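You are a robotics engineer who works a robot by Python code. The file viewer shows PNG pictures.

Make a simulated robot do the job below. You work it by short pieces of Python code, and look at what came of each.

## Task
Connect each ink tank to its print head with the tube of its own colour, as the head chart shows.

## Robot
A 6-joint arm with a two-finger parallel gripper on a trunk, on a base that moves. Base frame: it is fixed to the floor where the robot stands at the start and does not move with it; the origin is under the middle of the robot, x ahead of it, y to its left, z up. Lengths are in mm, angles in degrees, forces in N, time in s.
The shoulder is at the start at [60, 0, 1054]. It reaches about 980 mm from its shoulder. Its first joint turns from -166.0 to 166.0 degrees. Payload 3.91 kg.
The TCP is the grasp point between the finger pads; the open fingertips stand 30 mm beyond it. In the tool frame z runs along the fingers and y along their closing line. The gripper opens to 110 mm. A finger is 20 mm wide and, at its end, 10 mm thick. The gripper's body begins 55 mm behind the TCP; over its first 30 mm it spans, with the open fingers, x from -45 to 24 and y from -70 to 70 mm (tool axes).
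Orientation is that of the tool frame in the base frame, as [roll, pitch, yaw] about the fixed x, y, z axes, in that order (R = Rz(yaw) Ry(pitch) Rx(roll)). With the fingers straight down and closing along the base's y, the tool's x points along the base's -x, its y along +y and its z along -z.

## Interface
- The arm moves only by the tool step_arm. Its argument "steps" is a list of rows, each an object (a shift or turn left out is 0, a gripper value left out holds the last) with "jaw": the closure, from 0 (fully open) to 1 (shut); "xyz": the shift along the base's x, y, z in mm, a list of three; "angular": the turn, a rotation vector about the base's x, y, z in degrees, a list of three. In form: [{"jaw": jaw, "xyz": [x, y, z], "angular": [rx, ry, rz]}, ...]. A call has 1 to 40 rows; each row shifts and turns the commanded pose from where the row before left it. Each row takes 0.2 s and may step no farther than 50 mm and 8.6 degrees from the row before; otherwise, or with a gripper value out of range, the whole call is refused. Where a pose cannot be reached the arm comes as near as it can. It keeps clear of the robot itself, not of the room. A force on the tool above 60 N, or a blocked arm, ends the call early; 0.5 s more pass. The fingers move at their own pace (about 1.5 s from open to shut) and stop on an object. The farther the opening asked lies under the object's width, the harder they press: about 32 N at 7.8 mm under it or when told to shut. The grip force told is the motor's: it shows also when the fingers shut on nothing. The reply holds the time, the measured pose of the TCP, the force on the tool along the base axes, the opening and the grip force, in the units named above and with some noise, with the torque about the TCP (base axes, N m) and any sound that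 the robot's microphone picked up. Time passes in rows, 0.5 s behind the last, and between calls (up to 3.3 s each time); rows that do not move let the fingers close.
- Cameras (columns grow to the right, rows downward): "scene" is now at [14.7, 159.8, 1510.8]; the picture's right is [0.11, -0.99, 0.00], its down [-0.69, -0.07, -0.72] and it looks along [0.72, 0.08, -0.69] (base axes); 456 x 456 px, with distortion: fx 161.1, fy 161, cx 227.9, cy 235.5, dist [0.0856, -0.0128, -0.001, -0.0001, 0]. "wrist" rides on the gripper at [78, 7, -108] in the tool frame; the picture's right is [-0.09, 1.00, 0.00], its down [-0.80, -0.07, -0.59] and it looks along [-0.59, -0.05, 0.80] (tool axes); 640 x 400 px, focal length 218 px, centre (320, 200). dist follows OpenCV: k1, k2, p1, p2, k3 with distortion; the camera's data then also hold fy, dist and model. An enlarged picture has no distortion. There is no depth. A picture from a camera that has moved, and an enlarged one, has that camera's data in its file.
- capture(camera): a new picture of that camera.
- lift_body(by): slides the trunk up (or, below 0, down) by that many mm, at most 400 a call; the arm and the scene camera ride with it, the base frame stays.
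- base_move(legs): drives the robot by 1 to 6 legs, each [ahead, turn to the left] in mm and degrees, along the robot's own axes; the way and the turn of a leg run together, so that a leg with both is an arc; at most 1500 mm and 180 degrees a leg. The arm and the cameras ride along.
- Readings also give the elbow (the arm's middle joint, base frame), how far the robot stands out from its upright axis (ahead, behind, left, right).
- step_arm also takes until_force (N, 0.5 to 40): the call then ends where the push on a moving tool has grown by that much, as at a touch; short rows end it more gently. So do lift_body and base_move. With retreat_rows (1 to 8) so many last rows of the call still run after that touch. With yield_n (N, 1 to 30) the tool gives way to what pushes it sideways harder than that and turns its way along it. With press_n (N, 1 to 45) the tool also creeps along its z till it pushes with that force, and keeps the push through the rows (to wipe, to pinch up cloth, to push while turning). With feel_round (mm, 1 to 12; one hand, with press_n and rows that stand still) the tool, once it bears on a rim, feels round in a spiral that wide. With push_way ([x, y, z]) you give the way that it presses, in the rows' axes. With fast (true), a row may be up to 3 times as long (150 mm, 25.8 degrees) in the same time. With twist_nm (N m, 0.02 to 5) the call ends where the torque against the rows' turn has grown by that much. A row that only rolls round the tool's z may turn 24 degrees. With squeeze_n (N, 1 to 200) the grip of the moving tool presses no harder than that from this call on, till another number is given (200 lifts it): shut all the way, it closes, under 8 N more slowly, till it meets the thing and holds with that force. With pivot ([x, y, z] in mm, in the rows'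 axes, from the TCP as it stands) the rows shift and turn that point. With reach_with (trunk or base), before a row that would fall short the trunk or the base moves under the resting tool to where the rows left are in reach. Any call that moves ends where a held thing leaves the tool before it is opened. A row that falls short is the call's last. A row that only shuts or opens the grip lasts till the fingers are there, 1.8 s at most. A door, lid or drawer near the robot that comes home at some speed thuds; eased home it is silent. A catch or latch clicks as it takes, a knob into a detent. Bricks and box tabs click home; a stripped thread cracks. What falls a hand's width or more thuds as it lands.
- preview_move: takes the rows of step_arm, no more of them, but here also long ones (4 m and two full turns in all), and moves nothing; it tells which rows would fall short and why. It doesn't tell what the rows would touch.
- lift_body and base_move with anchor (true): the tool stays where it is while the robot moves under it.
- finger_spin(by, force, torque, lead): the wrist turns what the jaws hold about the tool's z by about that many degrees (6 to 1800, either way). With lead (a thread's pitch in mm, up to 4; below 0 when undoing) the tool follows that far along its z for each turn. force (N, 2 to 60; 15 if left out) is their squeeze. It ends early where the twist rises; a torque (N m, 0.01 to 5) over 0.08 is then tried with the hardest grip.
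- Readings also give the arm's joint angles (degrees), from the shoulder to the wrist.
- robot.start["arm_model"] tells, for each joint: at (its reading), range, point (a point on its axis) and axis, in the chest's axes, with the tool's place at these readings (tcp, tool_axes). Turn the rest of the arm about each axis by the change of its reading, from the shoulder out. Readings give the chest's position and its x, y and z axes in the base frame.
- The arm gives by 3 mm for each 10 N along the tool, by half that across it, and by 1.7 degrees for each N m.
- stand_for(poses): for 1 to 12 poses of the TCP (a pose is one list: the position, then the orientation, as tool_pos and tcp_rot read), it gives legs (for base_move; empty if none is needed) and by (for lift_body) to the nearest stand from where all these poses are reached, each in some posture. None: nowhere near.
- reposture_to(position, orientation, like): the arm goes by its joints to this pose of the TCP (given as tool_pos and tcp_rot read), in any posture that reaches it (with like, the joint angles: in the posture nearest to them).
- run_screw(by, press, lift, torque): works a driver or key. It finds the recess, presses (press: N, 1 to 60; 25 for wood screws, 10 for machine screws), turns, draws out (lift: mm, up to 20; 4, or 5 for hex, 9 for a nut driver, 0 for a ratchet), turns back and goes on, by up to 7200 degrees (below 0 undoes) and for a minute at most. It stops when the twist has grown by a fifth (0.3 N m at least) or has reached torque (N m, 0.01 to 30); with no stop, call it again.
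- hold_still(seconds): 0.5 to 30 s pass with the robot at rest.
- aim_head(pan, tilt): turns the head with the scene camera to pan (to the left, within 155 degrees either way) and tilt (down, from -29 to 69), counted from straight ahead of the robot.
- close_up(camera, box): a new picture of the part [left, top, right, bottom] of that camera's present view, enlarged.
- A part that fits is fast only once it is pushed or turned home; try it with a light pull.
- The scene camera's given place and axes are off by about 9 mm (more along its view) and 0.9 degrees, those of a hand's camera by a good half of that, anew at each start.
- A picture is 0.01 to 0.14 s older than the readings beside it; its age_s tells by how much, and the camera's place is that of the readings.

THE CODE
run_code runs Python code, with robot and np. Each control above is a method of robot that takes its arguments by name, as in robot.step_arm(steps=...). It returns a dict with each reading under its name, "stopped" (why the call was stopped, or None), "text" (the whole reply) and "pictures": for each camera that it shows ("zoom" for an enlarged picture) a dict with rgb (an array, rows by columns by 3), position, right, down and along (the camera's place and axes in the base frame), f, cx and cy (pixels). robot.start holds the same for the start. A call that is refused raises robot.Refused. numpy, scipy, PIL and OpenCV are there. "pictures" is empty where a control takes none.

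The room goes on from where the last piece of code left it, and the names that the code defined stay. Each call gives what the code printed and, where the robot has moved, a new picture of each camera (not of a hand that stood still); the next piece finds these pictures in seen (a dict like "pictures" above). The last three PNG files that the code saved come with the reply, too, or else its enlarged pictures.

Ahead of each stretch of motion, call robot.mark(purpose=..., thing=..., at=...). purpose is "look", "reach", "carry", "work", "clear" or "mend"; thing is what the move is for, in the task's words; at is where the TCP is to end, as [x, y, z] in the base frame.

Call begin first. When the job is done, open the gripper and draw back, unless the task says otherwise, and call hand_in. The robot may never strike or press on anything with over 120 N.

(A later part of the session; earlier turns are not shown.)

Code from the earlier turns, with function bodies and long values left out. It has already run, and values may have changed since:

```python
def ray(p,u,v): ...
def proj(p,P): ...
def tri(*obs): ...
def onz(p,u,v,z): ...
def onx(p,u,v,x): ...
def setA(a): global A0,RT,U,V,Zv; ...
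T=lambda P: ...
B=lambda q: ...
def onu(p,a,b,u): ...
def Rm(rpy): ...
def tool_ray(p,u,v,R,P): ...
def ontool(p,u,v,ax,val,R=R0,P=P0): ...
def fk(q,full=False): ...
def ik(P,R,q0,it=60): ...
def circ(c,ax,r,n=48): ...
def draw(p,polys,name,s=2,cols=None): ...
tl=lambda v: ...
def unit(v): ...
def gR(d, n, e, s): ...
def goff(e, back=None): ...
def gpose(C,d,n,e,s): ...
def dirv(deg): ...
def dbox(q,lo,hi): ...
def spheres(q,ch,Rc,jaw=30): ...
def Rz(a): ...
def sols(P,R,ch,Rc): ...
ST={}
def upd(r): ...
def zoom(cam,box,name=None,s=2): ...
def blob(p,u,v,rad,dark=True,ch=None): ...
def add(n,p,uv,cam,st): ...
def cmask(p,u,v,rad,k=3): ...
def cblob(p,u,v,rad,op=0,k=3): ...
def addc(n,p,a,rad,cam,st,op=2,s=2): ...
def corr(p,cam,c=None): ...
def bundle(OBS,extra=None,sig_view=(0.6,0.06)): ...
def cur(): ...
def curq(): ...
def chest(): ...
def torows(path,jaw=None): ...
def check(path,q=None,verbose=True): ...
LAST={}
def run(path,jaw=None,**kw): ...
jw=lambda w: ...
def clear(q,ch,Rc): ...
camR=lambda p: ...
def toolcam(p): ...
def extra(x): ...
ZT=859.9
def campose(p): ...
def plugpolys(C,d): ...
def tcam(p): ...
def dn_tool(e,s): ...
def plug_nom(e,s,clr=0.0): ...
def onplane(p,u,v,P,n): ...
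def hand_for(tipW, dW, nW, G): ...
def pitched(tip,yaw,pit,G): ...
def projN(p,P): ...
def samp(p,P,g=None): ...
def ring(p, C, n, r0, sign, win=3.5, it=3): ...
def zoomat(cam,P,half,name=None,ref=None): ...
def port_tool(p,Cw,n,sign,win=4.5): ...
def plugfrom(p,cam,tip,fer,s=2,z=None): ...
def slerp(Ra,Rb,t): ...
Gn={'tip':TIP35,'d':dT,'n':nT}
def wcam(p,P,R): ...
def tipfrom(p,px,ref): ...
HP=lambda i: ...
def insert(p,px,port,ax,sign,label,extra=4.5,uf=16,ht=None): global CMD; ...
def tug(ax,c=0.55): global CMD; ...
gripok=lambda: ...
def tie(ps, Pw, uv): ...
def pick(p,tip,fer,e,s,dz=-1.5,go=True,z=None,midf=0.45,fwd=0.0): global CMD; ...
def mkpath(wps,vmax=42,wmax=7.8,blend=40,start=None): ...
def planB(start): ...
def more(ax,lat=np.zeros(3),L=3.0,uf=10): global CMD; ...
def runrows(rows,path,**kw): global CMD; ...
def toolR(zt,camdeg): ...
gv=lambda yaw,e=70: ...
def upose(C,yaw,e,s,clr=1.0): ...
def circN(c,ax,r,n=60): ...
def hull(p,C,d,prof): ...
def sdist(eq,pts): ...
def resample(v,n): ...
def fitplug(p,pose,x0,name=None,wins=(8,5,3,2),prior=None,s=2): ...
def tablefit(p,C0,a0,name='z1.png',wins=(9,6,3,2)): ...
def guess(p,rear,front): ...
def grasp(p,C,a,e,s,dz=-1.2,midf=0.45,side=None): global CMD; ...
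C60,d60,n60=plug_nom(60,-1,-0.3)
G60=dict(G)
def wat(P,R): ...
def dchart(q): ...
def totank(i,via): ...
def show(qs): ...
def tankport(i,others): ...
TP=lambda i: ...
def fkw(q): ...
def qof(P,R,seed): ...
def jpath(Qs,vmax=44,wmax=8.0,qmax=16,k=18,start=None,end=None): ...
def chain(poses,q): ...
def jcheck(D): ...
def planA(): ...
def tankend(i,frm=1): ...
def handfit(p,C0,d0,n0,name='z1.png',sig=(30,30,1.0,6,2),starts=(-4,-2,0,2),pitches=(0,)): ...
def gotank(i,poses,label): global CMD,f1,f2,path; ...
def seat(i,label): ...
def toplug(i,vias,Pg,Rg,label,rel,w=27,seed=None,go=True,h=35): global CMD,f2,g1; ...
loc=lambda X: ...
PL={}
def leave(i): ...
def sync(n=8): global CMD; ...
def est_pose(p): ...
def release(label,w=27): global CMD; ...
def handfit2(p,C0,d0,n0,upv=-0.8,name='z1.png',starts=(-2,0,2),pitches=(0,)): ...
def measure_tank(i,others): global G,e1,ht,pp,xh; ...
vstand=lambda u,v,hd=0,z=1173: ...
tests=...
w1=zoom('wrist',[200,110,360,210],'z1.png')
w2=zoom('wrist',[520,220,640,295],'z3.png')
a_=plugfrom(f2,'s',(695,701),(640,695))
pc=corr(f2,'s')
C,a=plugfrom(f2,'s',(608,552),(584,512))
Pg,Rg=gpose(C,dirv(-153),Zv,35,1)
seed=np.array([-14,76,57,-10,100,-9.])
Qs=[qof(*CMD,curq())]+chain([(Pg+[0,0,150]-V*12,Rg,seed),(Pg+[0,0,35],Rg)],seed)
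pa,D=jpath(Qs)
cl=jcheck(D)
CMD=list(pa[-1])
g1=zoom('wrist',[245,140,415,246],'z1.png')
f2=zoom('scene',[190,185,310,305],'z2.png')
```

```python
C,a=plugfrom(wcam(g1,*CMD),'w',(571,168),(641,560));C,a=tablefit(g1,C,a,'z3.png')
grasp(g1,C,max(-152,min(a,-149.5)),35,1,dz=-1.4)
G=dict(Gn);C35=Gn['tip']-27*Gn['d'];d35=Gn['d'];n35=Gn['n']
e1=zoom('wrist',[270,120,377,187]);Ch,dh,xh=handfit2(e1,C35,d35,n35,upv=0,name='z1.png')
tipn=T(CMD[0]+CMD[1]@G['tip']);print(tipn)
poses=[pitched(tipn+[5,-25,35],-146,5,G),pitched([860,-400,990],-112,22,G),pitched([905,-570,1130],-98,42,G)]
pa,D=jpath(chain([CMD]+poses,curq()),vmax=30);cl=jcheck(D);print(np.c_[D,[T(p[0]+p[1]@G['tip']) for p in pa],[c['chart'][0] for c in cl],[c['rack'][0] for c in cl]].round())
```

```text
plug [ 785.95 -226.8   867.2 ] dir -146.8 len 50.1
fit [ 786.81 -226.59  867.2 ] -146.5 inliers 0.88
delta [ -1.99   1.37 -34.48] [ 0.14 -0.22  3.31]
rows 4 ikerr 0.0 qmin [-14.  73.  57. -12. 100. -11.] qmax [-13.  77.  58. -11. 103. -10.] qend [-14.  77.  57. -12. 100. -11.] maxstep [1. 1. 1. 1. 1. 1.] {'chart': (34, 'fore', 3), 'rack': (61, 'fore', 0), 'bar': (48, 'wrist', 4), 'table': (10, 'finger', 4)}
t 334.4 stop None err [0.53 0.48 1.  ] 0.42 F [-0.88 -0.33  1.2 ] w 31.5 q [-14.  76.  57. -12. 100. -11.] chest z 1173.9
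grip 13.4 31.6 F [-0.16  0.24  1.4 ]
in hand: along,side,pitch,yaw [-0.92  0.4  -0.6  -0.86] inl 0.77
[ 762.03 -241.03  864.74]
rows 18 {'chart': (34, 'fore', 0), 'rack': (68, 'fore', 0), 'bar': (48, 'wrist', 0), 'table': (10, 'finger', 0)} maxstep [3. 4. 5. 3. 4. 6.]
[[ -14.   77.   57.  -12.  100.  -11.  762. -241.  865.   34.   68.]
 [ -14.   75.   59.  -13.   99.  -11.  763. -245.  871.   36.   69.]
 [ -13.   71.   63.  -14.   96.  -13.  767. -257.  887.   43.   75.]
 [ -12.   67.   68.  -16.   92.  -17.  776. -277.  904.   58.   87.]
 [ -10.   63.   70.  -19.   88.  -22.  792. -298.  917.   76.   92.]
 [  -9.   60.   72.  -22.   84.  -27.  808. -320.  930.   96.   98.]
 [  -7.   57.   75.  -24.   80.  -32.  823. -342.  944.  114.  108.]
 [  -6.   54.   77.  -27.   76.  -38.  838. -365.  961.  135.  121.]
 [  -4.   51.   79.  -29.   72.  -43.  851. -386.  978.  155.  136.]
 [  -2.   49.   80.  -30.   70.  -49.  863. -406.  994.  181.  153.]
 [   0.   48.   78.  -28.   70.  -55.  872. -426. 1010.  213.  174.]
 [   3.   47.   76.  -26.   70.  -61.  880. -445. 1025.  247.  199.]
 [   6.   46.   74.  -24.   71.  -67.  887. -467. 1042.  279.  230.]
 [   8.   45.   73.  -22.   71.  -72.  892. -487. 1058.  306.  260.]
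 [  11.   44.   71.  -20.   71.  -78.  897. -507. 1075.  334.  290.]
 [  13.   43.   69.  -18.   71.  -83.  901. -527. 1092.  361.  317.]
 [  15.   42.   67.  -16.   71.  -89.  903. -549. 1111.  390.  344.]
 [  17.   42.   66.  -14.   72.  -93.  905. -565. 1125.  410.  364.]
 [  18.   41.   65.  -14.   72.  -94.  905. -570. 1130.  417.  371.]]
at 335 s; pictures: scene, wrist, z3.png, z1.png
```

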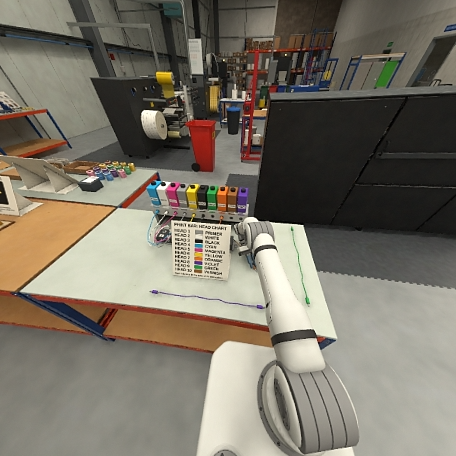

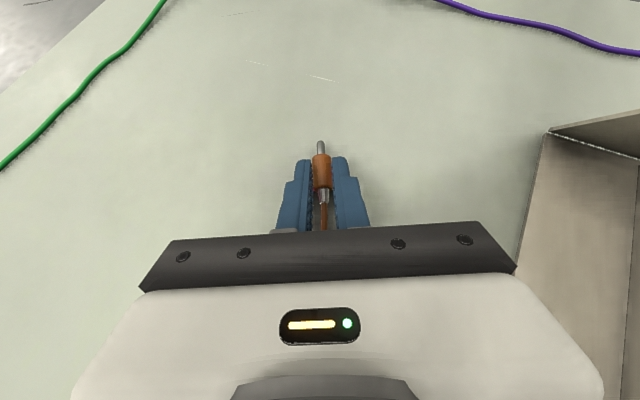

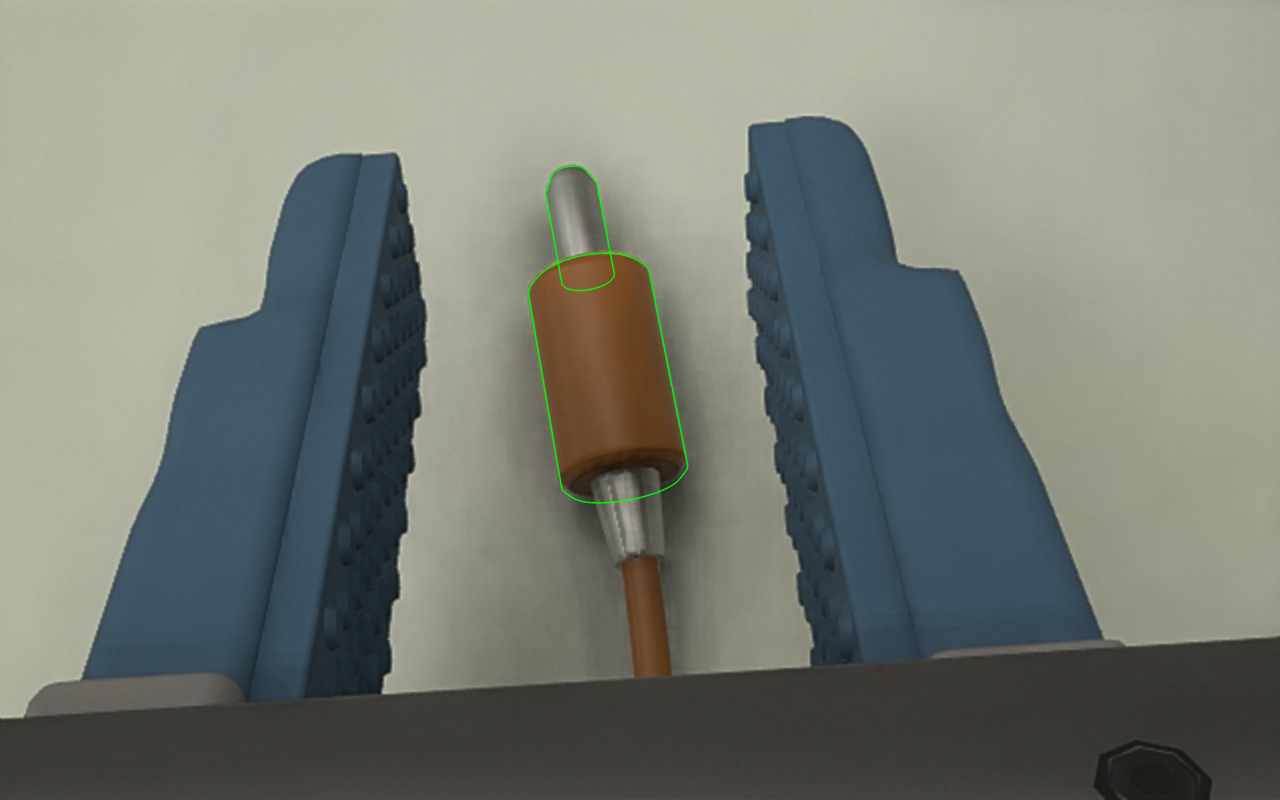

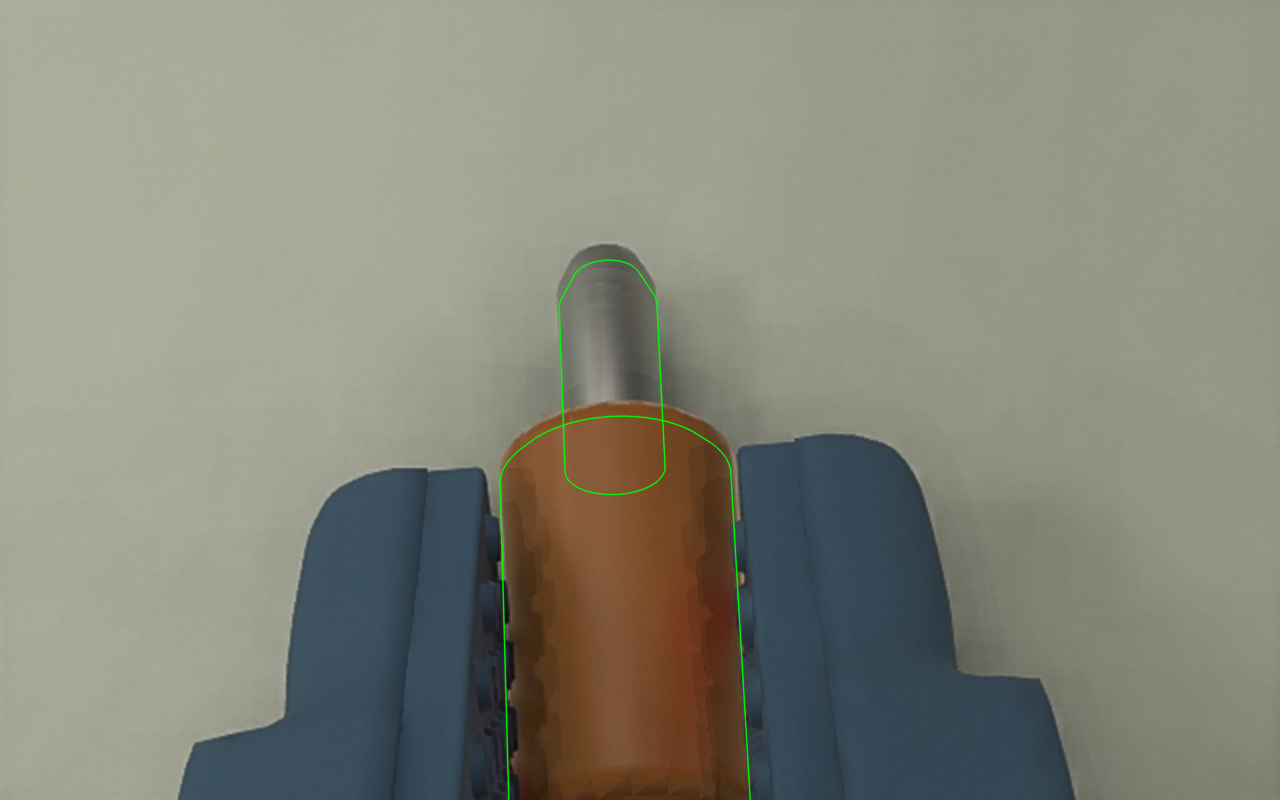

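```python
pa,D=jpath(chain([CMD]+poses,curq()),vmax=26);pa[0]=tuple(CMD)
assert 'every row' in robot.preview_move(steps=torows(pa))['text']
robot.mark(purpose='carry',thing='brown varnish tube, out of the gap behind the print bar',at=pa[-1][0].tolist());r=run(pa);CMD=list(pa[-1]);print(gripok())
f2=zoom('scene',[200,185,320,305],'z2.png')
```

```text
t 339.6 stop None err [-0.2   1.59  1.74] 0.44 F [0.32 0.55 0.1 ] w 13.4 q [ 18.  41.  65. -14.  72. -94.] chest z 1173.8
True
at 340 s; pictures: scene, wrist, z2.png
```

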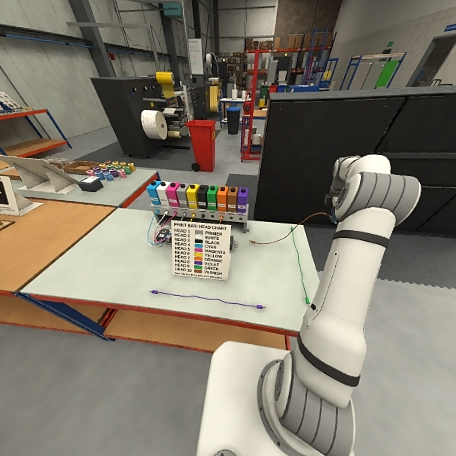

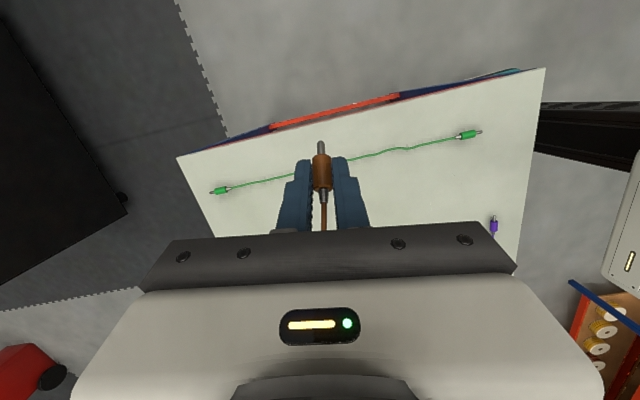

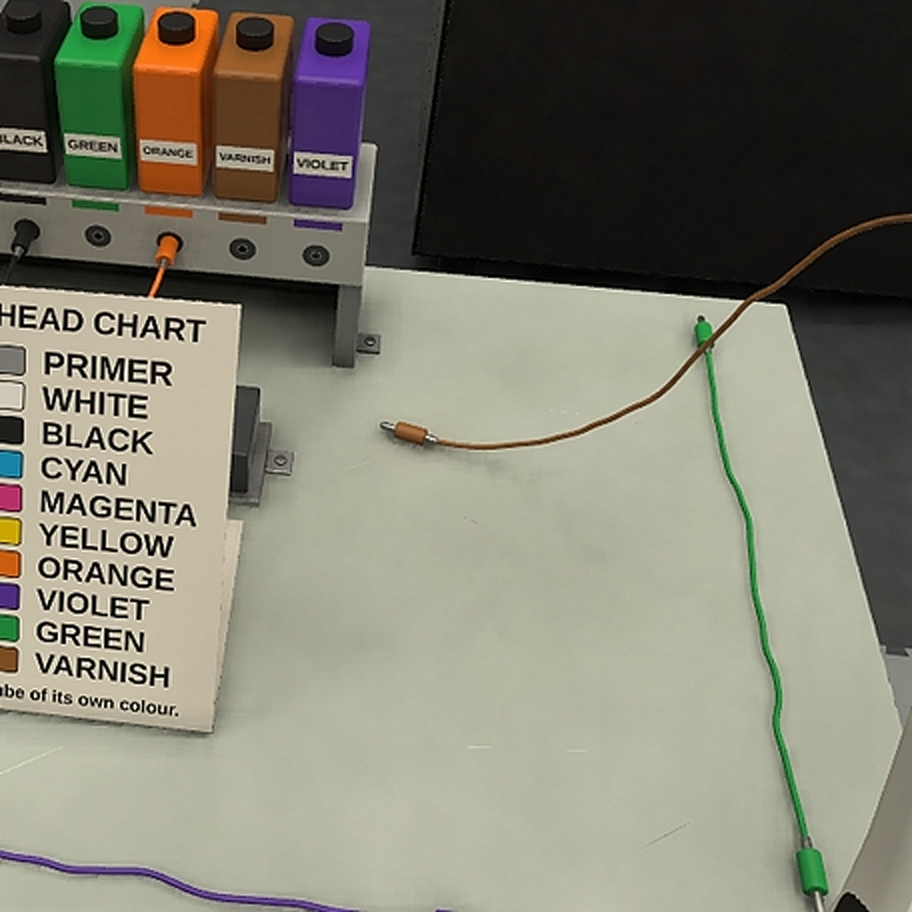

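```python
print(plugfrom(f2,'s',(381,425),(437,440)))
def headend(i,yaw=270):
    t=T(HP(i));return [pitched(t+[0,-8,48],yaw,90,G),pitched(t+[0,0,11],yaw,90,G)]
poses=[pitched([810,-420,1075],-100,68,G),pitched([840,-220,1015],-95,86,G)]+headend(10)
pa,D=jpath(chain([CMD]+poses,curq()),vmax=36);cl=jcheck(D);print(np.c_[D,[T(p[0]+p[1]@G['tip']) for p in pa],[c['chart'][0] for c in cl],[c['rack'][0] for c in cl]].round());pa[0]=tuple(CMD)
assert min(c['chart'][0] for c in cl)>30 and 'every row' in robot.preview_move(steps=torows(pa))['text']
robot.mark(purpose='carry',thing='brown varnish tube plug to head 10',at=pa[-1][0].tolist());r=run(pa);CMD=list(pa[-1]);print(gripok());sync()
f1=zoom('wrist',[250,90,394,180],'z1.png');f2=zoom('scene',[200,185,320,305],'z2.png')
```

```text
plug [ 983.57 -215.36  867.2 ] dir 77.3 len 49.0
(array([1006.76,  -14.95,  867.2 ]), np.float64(77.33973996699343))
rows 19 {'chart': (73, 'body', 16), 'rack': (52, 'body', 18), 'bar': (49, 'finger', 19), 'table': (100, 'finger', 19)} maxstep [3. 4. 7. 6. 3. 2.]
[[  18.   41.   66.  -14.   72.  -94.  905. -570. 1130.  417.  371.]
 [  18.   40.   68.  -12.   71.  -95.  900. -561. 1125.  410.  367.]
 [  18.   38.   73.   -7.   68.  -97.  886. -534. 1112.  389.  356.]
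 [  18.   35.   80.   -1.   65.  -99.  868. -502. 1100.  366.  346.]
 [  18.   32.   87.    5.   62. -101.  848. -470. 1089.  343.  339.]
 [  18.   29.   94.   11.   59. -103.  826. -439. 1080.  322.  336.]
 [  17.   28.   98.   17.   57. -106.  816. -407. 1070.  298.  325.]
 [  15.   29.   99.   22.   56. -108.  822. -371. 1059.  269.  301.]
 [  12.   30.   99.   26.   55. -109.  829. -337. 1049.  240.  277.]
 [  10.   32.  100.   31.   54. -111.  834. -300. 1038.  206.  250.]
 [   7.   33.  100.   35.   53. -114.  838. -264. 1028.  173.  226.]
 [   5.   35.  100.   40.   52. -115.  843. -229. 1018.  142.  204.]
 [   3.   38.   96.   42.   52. -115.  860. -202. 1010.  120.  179.]
 [   0.   41.   91.   42.   53. -113.  883. -176. 1002.  102.  146.]
 [  -2.   45.   86.   42.   53. -111.  904. -147.  993.   87.  115.]
 [  -4.   49.   80.   42.   54. -109.  922. -117.  983.   80.   89.]
 [  -7.   53.   75.   43.   55. -107.  937.  -86.  973.   73.   72.]
 [  -9.   56.   71.   43.   55. -106.  945.  -61.  957.   73.   60.]
 [  -9.   59.   69.   44.   54. -106.  948.  -49.  935.   82.   52.]
 [ -10.   59.   69.   45.   53. -107.  948.  -47.  926.   86.   52.]]
t 343.8 stop None err [-1.    0.99  0.94] 0.47 F [-1.14  0.44 -0.3 ] w 13.4 q [ -10.   60.   69.   45.   54. -107.] chest z 1173.8
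True
sync [-1.82  0.96  0.3 ] sd [0.3 0.1 0.2] 0.41
at 344 s; pictures: scene, wrist, z1.png, z2.png
```

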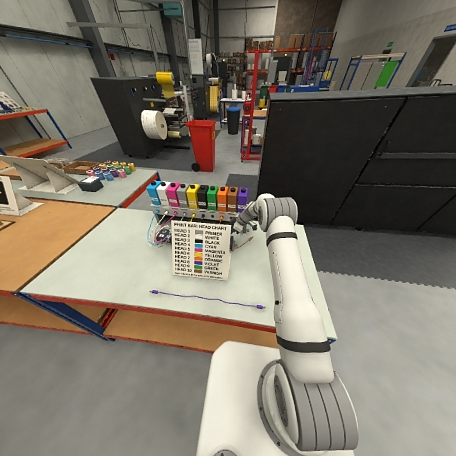

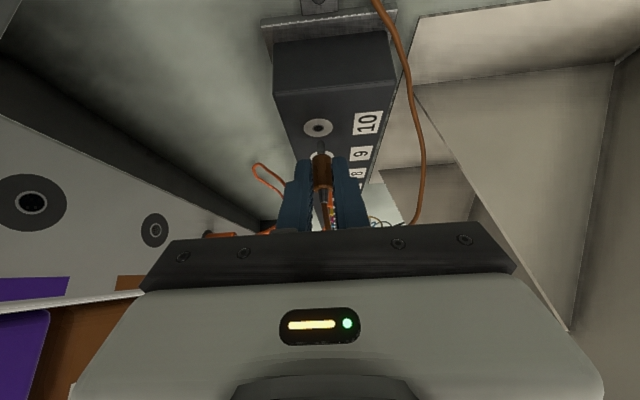

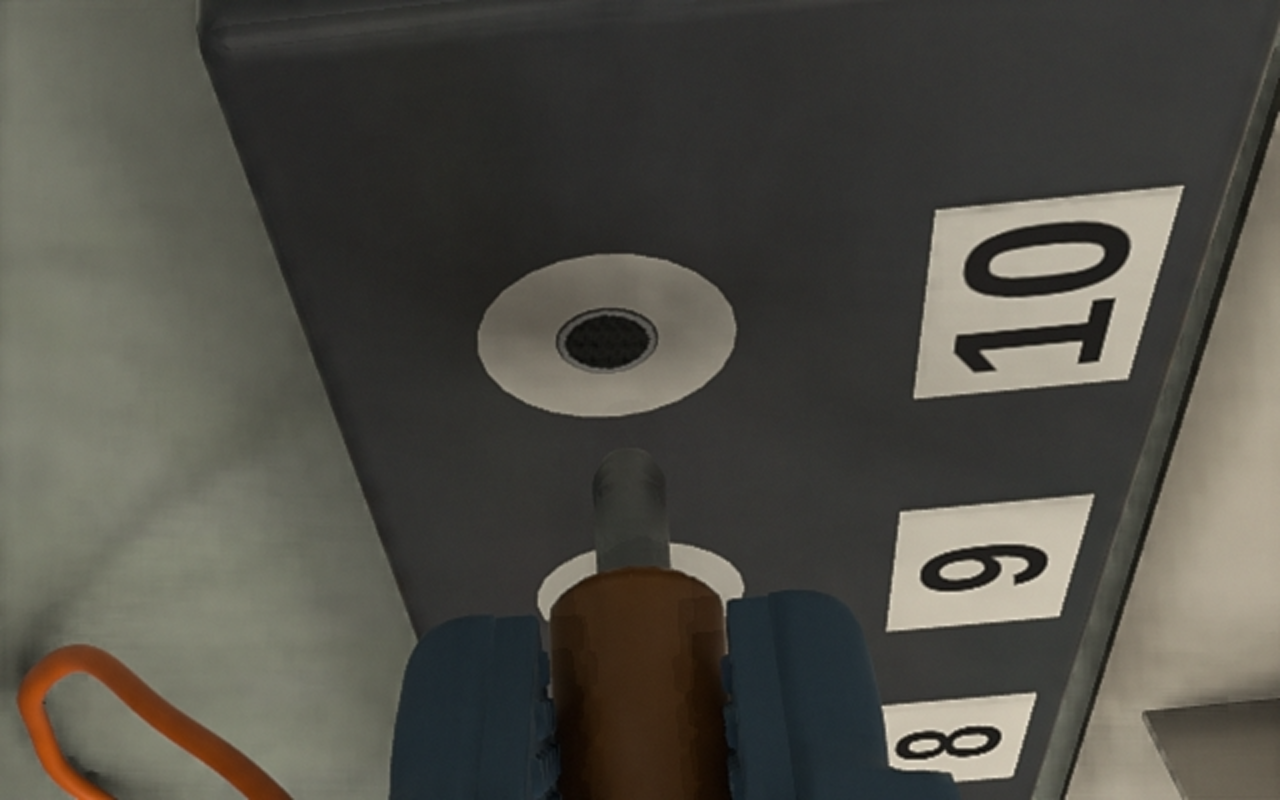

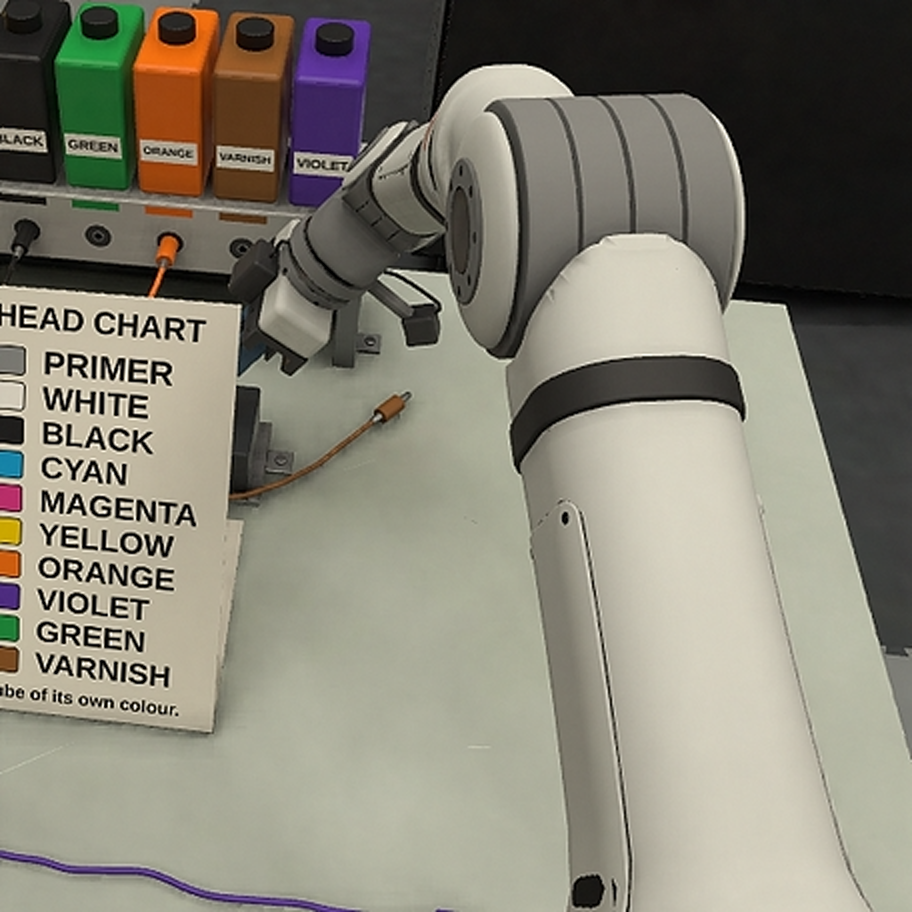

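```python
ok=insert(f1,(628,449),HP(10),-Zv,1,'brown varnish tube plug into head 10',extra=5.5);print(ok)
if ok is False and not LAST['r']['stopped']: ok=more(-Zv)
if ok: tug(-Zv)
f1=zoom('wrist',[250,90,394,180],'z1.png');f2=zoom('scene',[225,215,275,265],'z2.png')
```

```text
ring r 11.43 share 1.0 rms 0.04 world [946.47 -46.84 913.81]
lateral [ 1.22 -1.02  0.  ] gap 11.8 axis [-0.01  0.   -1.  ]
stop None ['heard: snap'] F [-4.11  1.35  9.8 ] tq [0.15, 0.18, 0.08]
True
tug 7.0 F [-0.35 -0.23 -3.3 ] []
at 347 s; pictures: scene, wrist, z1.png, z2.png
```

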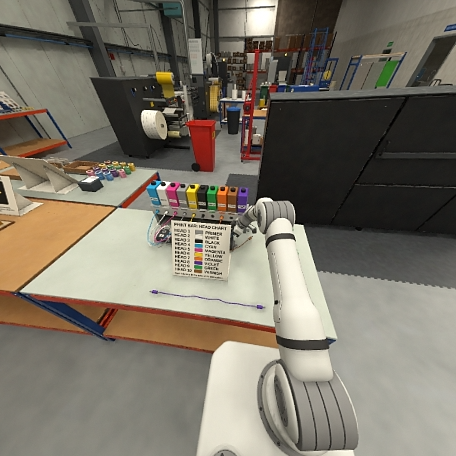

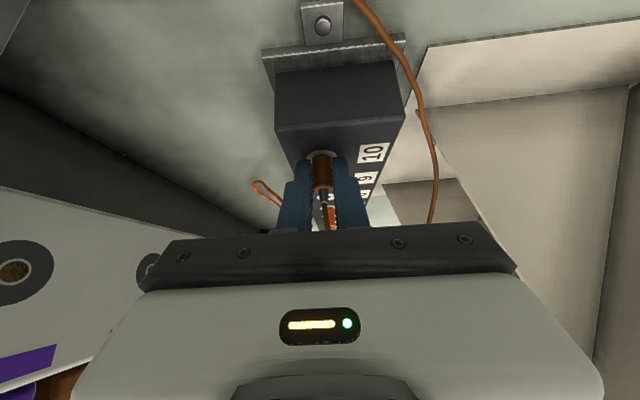

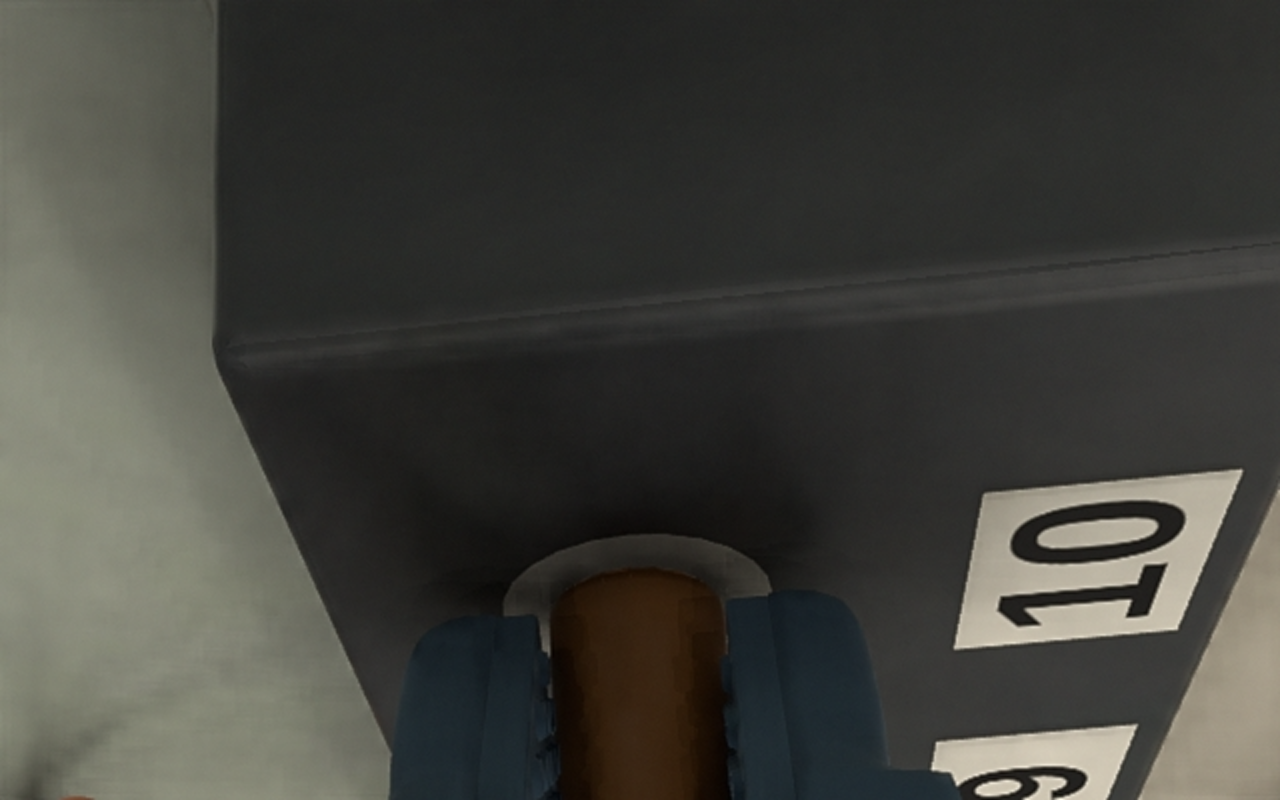

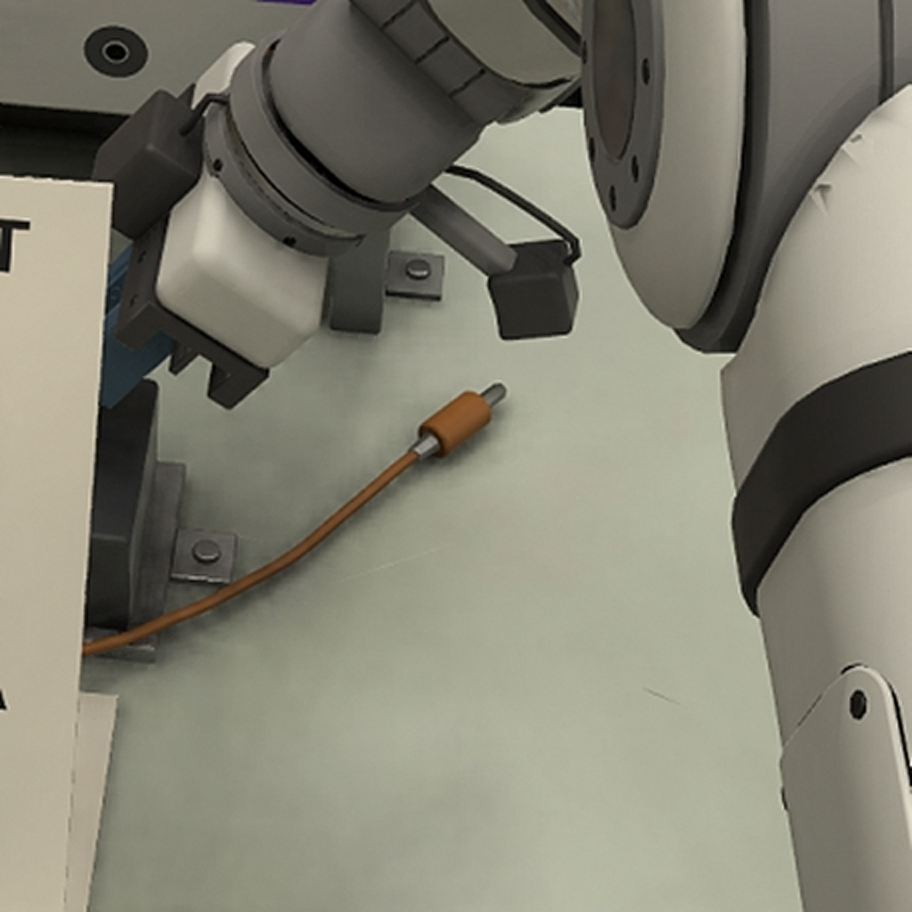

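```python
C,a=plugfrom(f2,'s',(503,386),(415,454));PL['brownL']=(C,a)
Pg,Rg=gpose(C,dirv(a),Zv,60,-1)
S=sols(Pg,Rg,*chest());print([(q.round(),clear(q,*chest())) for q in S if abs(q[3])<100])
def fromhead(vias,Pg,Rg,label,rel,w=30,seed=None,go=True,h=35):
    global CMD,g1,f2
    def plan():
        P,R=CMD;out=[(P-R[:,2]*26+[0,0,8],R),(P-R[:,2]*55+[0,0,22],R)]
        return jpath(chain([CMD]+out+vias+[(Pg+[0,0,h+45],Rg)+((seed,) if seed is not None else ()),(Pg+[0,0,h],Rg)],curq()))
    pa,D=plan();cl=jcheck(D);print('q end',D[-1].round(),'at grasp',qof(Pg,Rg,D[-1]).round())
    assert min(c['chart'][0] for c in cl)>20 and 'every row' in robot.preview_move(steps=torows(pa+[(Pg,Rg)])[:40])['text']
    if not go:print(np.c_[D,[T(p[0]) for p in pa],[c['chart'][0] for c in cl],[c['rack'][0] for c in cl]].round());return
    release(rel,w);pa,D=plan();pa[0]=tuple(CMD);robot.mark(purpose='reach',thing=label,at=Pg.tolist());r=run(pa);CMD=list(pa[-1]);sync()
    g1=zoom('wrist',[240,70,400,170],'z1.png');f2=zoom('scene',[200,185,320,305],'z2.png')
sd=[q for q in S if abs(q[3])<100][0]
fromhead([],Pg,Rg,'','',seed=sd,go=False)
```

```text
plug [1013.77 -192.4   867.2 ] dir -37.0 len 50.1
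[(array([-15.,  65.,  70., -46.,  34.,  90.]), {'chart': (22, 'fore'), 'rack': (30, 'finger'), 'bar': (15, 'cam'), 'table': (15, 'finger')})]
rows 23 {'chart': (31, 'fore', 23), 'rack': (30, 'finger', 22), 'bar': (25, 'finger', 0), 'table': (50, 'finger', 23)} maxstep [ 1.  3.  1.  5.  2. 12.]
q end [-15.  62.  71. -43.  36.  87.] at grasp [-15.  65.  70. -46.  34.  90.]
[[ -10.   62.   68.   46.   52. -108.  947.  -67.  952.   82.   53.]
 [  -9.   61.   69.   45.   53. -108.  947.  -72.  962.   87.   52.]
 [  -8.   58.   70.   44.   55. -107.  948.  -87.  992.   85.   53.]
 [  -7.   56.   71.   41.   56. -103.  946.  -99. 1011.   81.   61.]
 [  -7.   55.   71.   38.   56.  -94.  944. -106. 1007.   79.   62.]
 [  -8.   55.   71.   33.   55.  -84.  942. -113.  999.   79.   62.]
 [  -8.   56.   71.   29.   54.  -75.  941. -120.  992.   80.   61.]
 [  -9.   56.   71.   25.   53.  -65.  941. -126.  985.   82.   62.]
 [  -9.   56.   71.   21.   52.  -56.  941. -133.  980.   86.   64.]
 [ -10.   56.   71.   16.   51.  -45.  942. -140.  974.   88.   69.]
 [ -10.   56.   71.   12.   50.  -36.  944. -147.  970.   90.   67.]
 [ -10.   56.   71.    7.   49.  -26.  946. -154.  967.   94.   65.]
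 [ -11.   56.   72.    3.   48.  -15.  949. -160.  964.   93.   63.]
 [ -11.   56.   72.   -2.   47.   -4.  953. -166.  962.   85.   63.]
 [ -12.   57.   72.   -6.   46.    6.  957. -171.  961.   77.   63.]
 [ -12.   57.   72.  -11.   45.   17.  963. -176.  961.   69.   61.]
 [ -13.   57.   72.  -16.   44.   28.  968. -180.  961.   64.   56.]
 [ -13.   57.   72.  -21.   43.   39.  974. -183.  962.   62.   51.]
 [ -14.   57.   72.  -25.   42.   49.  981. -184.  964.   63.   47.]
 [ -14.   57.   72.  -31.   41.   61.  988. -185.  966.   61.   43.]
 [ -15.   57.   72.  -35.   40.   72.  995. -185.  969.   56.   40.]
 [ -15.   58.   72.  -40.   38.   82. 1000. -184.  961.   47.   32.]
 [ -15.   61.   72.  -43.   37.   86. 1002. -183.  938.   35.   30.]
 [ -15.   62.   71.  -43.   36.   87. 1002. -183.  927.   31.   31.]]
at 347 s; pictures: scene, wrist
```

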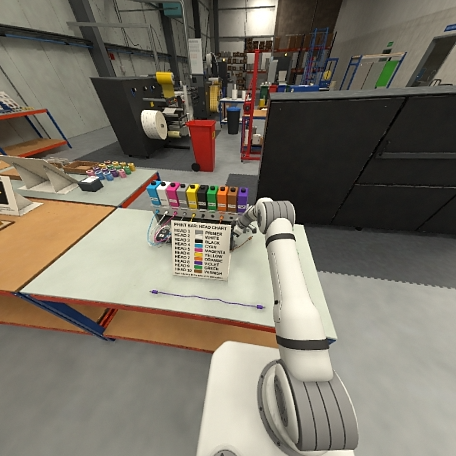

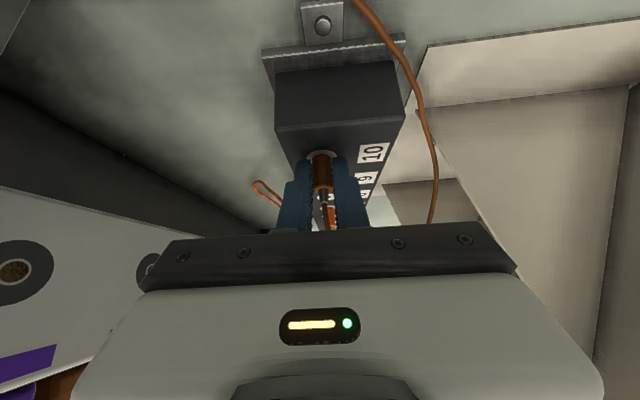

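```python
Pg,Rg=gpose(C,dirv(-28),Zv,60,-1);sd=qof(Pg,Rg,sd);print(clear(sd,*chest()))
fromhead([],Pg,Rg,'brown varnish tube plug','brown varnish tube plug',seed=sd,w=29)
```

```text
{'chart': (30, 'fore'), 'rack': (34, 'finger'), 'bar': (25, 'cam'), 'table': (15, 'finger')}
rows 21 {'chart': (36, 'fore', 21), 'rack': (34, 'finger', 20), 'bar': (25, 'finger', 0), 'table': (50, 'finger', 21)} maxstep [ 1.  3.  1.  6.  2. 13.]
q end [-14.  60.  75. -45.  30.  80.] at grasp [-14.  64.  74. -48.  28.  84.]
sync [1.49 0.51 1.84] sd [0.3 0.4 0.6] 0.32
t 352.5 stop None err [ 0.01  0.22 -1.92] 0.36 F [ 0.41 -1.    0.  ] w 29.5 q [-14.  60.  75. -45.  30.  81.] chest z 1174.6
sync [-0.8  -1.43 -1.16] sd [0.2 0.6 0.3] 0.26
at 352 s; pictures: scene, wrist, z1.png, z2.png
```

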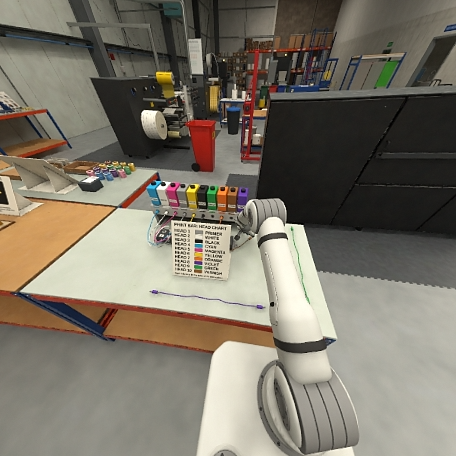

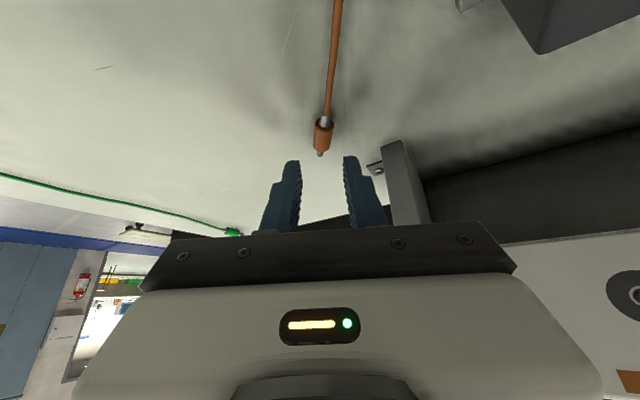

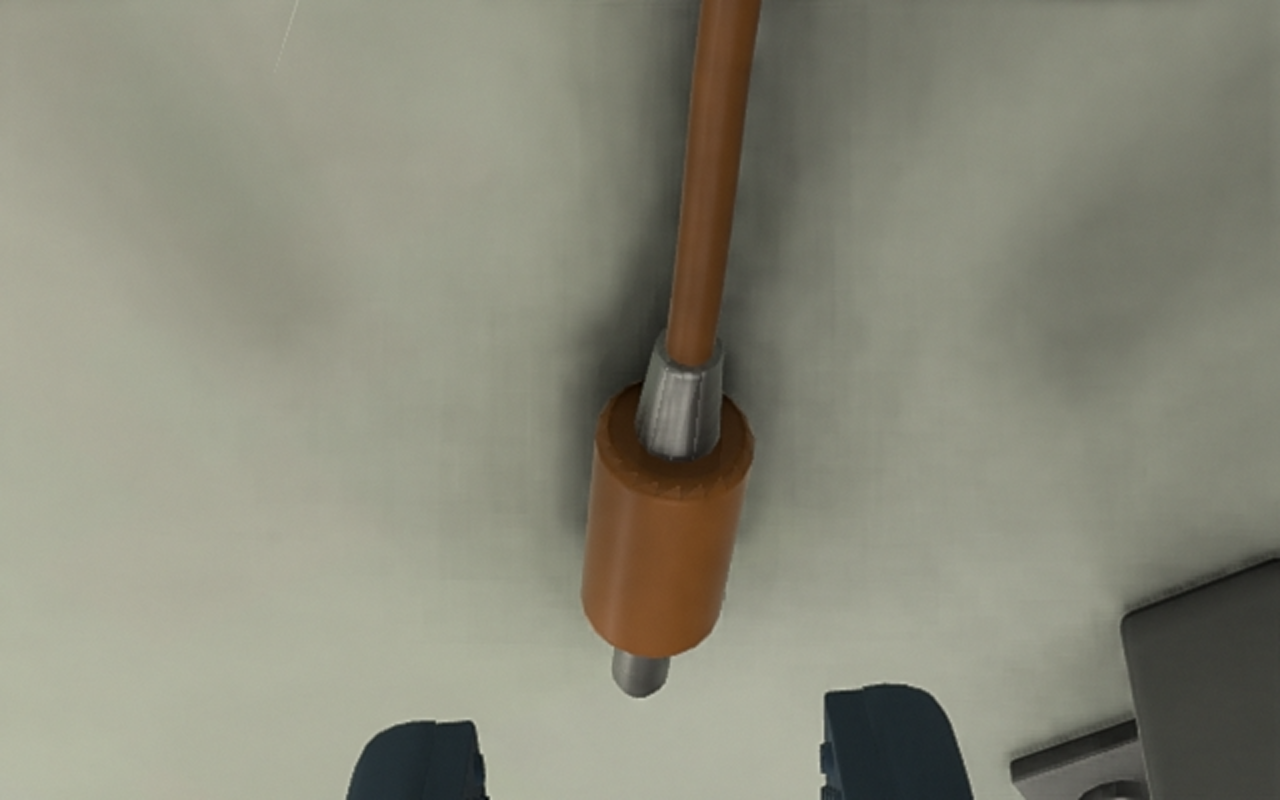

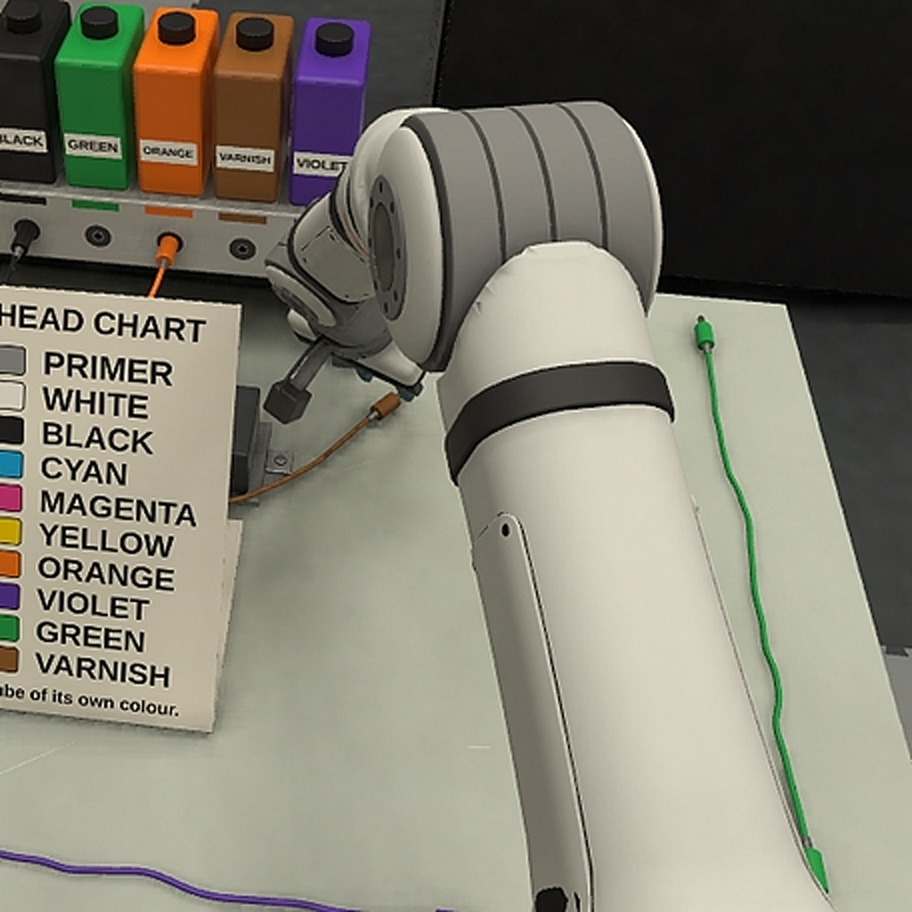

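```python
C,a=guess(g1,(676,440),(640,682));C,a=tablefit(g1,C,a,'z3.png')
grasp(g1,C,max(a,-31),60,-1)
G=dict(G60)
e1=zoom('wrist',[270,138,377,205]);Ch,dh,xh=handfit2(e1,C60,d60,n60,name='z1.png')
tipn=T(CMD[0]+CMD[1]@G['tip']);print(tipn)
t=T(TP(9));poses=[pitched(tipn+[0,0,50],-26,2,G),pitched([1040,-160,975],-8,4,G),pitched(t+[-14,-25,2],0,2,G),pitched(t+[-11,0,0],0,0,G)]
pa,D=jpath(chain([CMD]+poses,curq()),vmax=34);cl=jcheck(D);print(np.c_[D,[T(p[0]+p[1]@G['tip']) for p in pa],[c['chart'][0] for c in cl],[c['rack'][0] for c in cl]].round())
```

```text
fit [1014.63 -192.44  867.2 ] -37.5 inliers 0.84
delta [  2.04   2.08 -34.98] [ 0.21  0.02 -2.85]
rows 4 ikerr 0.0 qmin [-15.  60.  72. -47.  30.  81.] qmax [-14.  65.  75. -45.  30.  86.] qend [-15.  65.  72. -47.  30.  86.] maxstep [0. 2. 1. 1. 1. 2.] {'chart': (27, 'fore', 3), 'rack': (32, 'finger', 3), 'bar': (20, 'cam', 4), 'table': (14, 'finger', 4)}
t 353.6 stop None err [ 0.73 -0.32 -0.08] 0.37 F [ 0.69 -0.14 -0.1 ] w 29.5 q [-15.  64.  73. -47.  30.  86.] chest z 1174.6
grip 13.3 31.6 F [-1.18 -2.31  3.3 ]
in hand: along,side,pitch,yaw [ 0.18  0.26 -0.7   0.79] inl 0.85
[1039.36 -206.73  865.38]
rows 9 {'chart': (27, 'fore', 0), 'rack': (32, 'finger', 0), 'bar': (19, 'cam', 0), 'table': (14, 'finger', 0)} maxstep [ 2.  3.  2.  7.  1. 13.]
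[[ -15.   65.   72.  -47.   30.   86. 1039. -207.  865.   27.   32.]
 [ -14.   64.   73.  -46.   30.   84. 1040. -207.  874.   30.   32.]
 [ -14.   61.   74.  -42.   30.   77. 1040. -206.  897.   40.   33.]
 [ -14.   58.   75.  -36.   30.   67. 1040. -197.  925.   52.   35.]
 [ -14.   55.   76.  -29.   29.   54. 1040. -180.  950.   62.   38.]
 [ -15.   53.   76.  -24.   29.   44. 1041. -155.  971.   50.   40.]
 [ -16.   53.   75.  -21.   29.   39. 1044. -125.  982.   39.   40.]
 [ -18.   54.   73.  -21.   29.   38. 1047.  -92.  987.   36.   39.]
 [ -20.   54.   71.  -23.   29.   40. 1049.  -66.  989.   37.   38.]
 [ -21.   55.   71.  -25.   29.   42. 1050.  -58.  988.   39.   37.]]
at 355 s; pictures: scene, wrist, z3.png, z1.png
```

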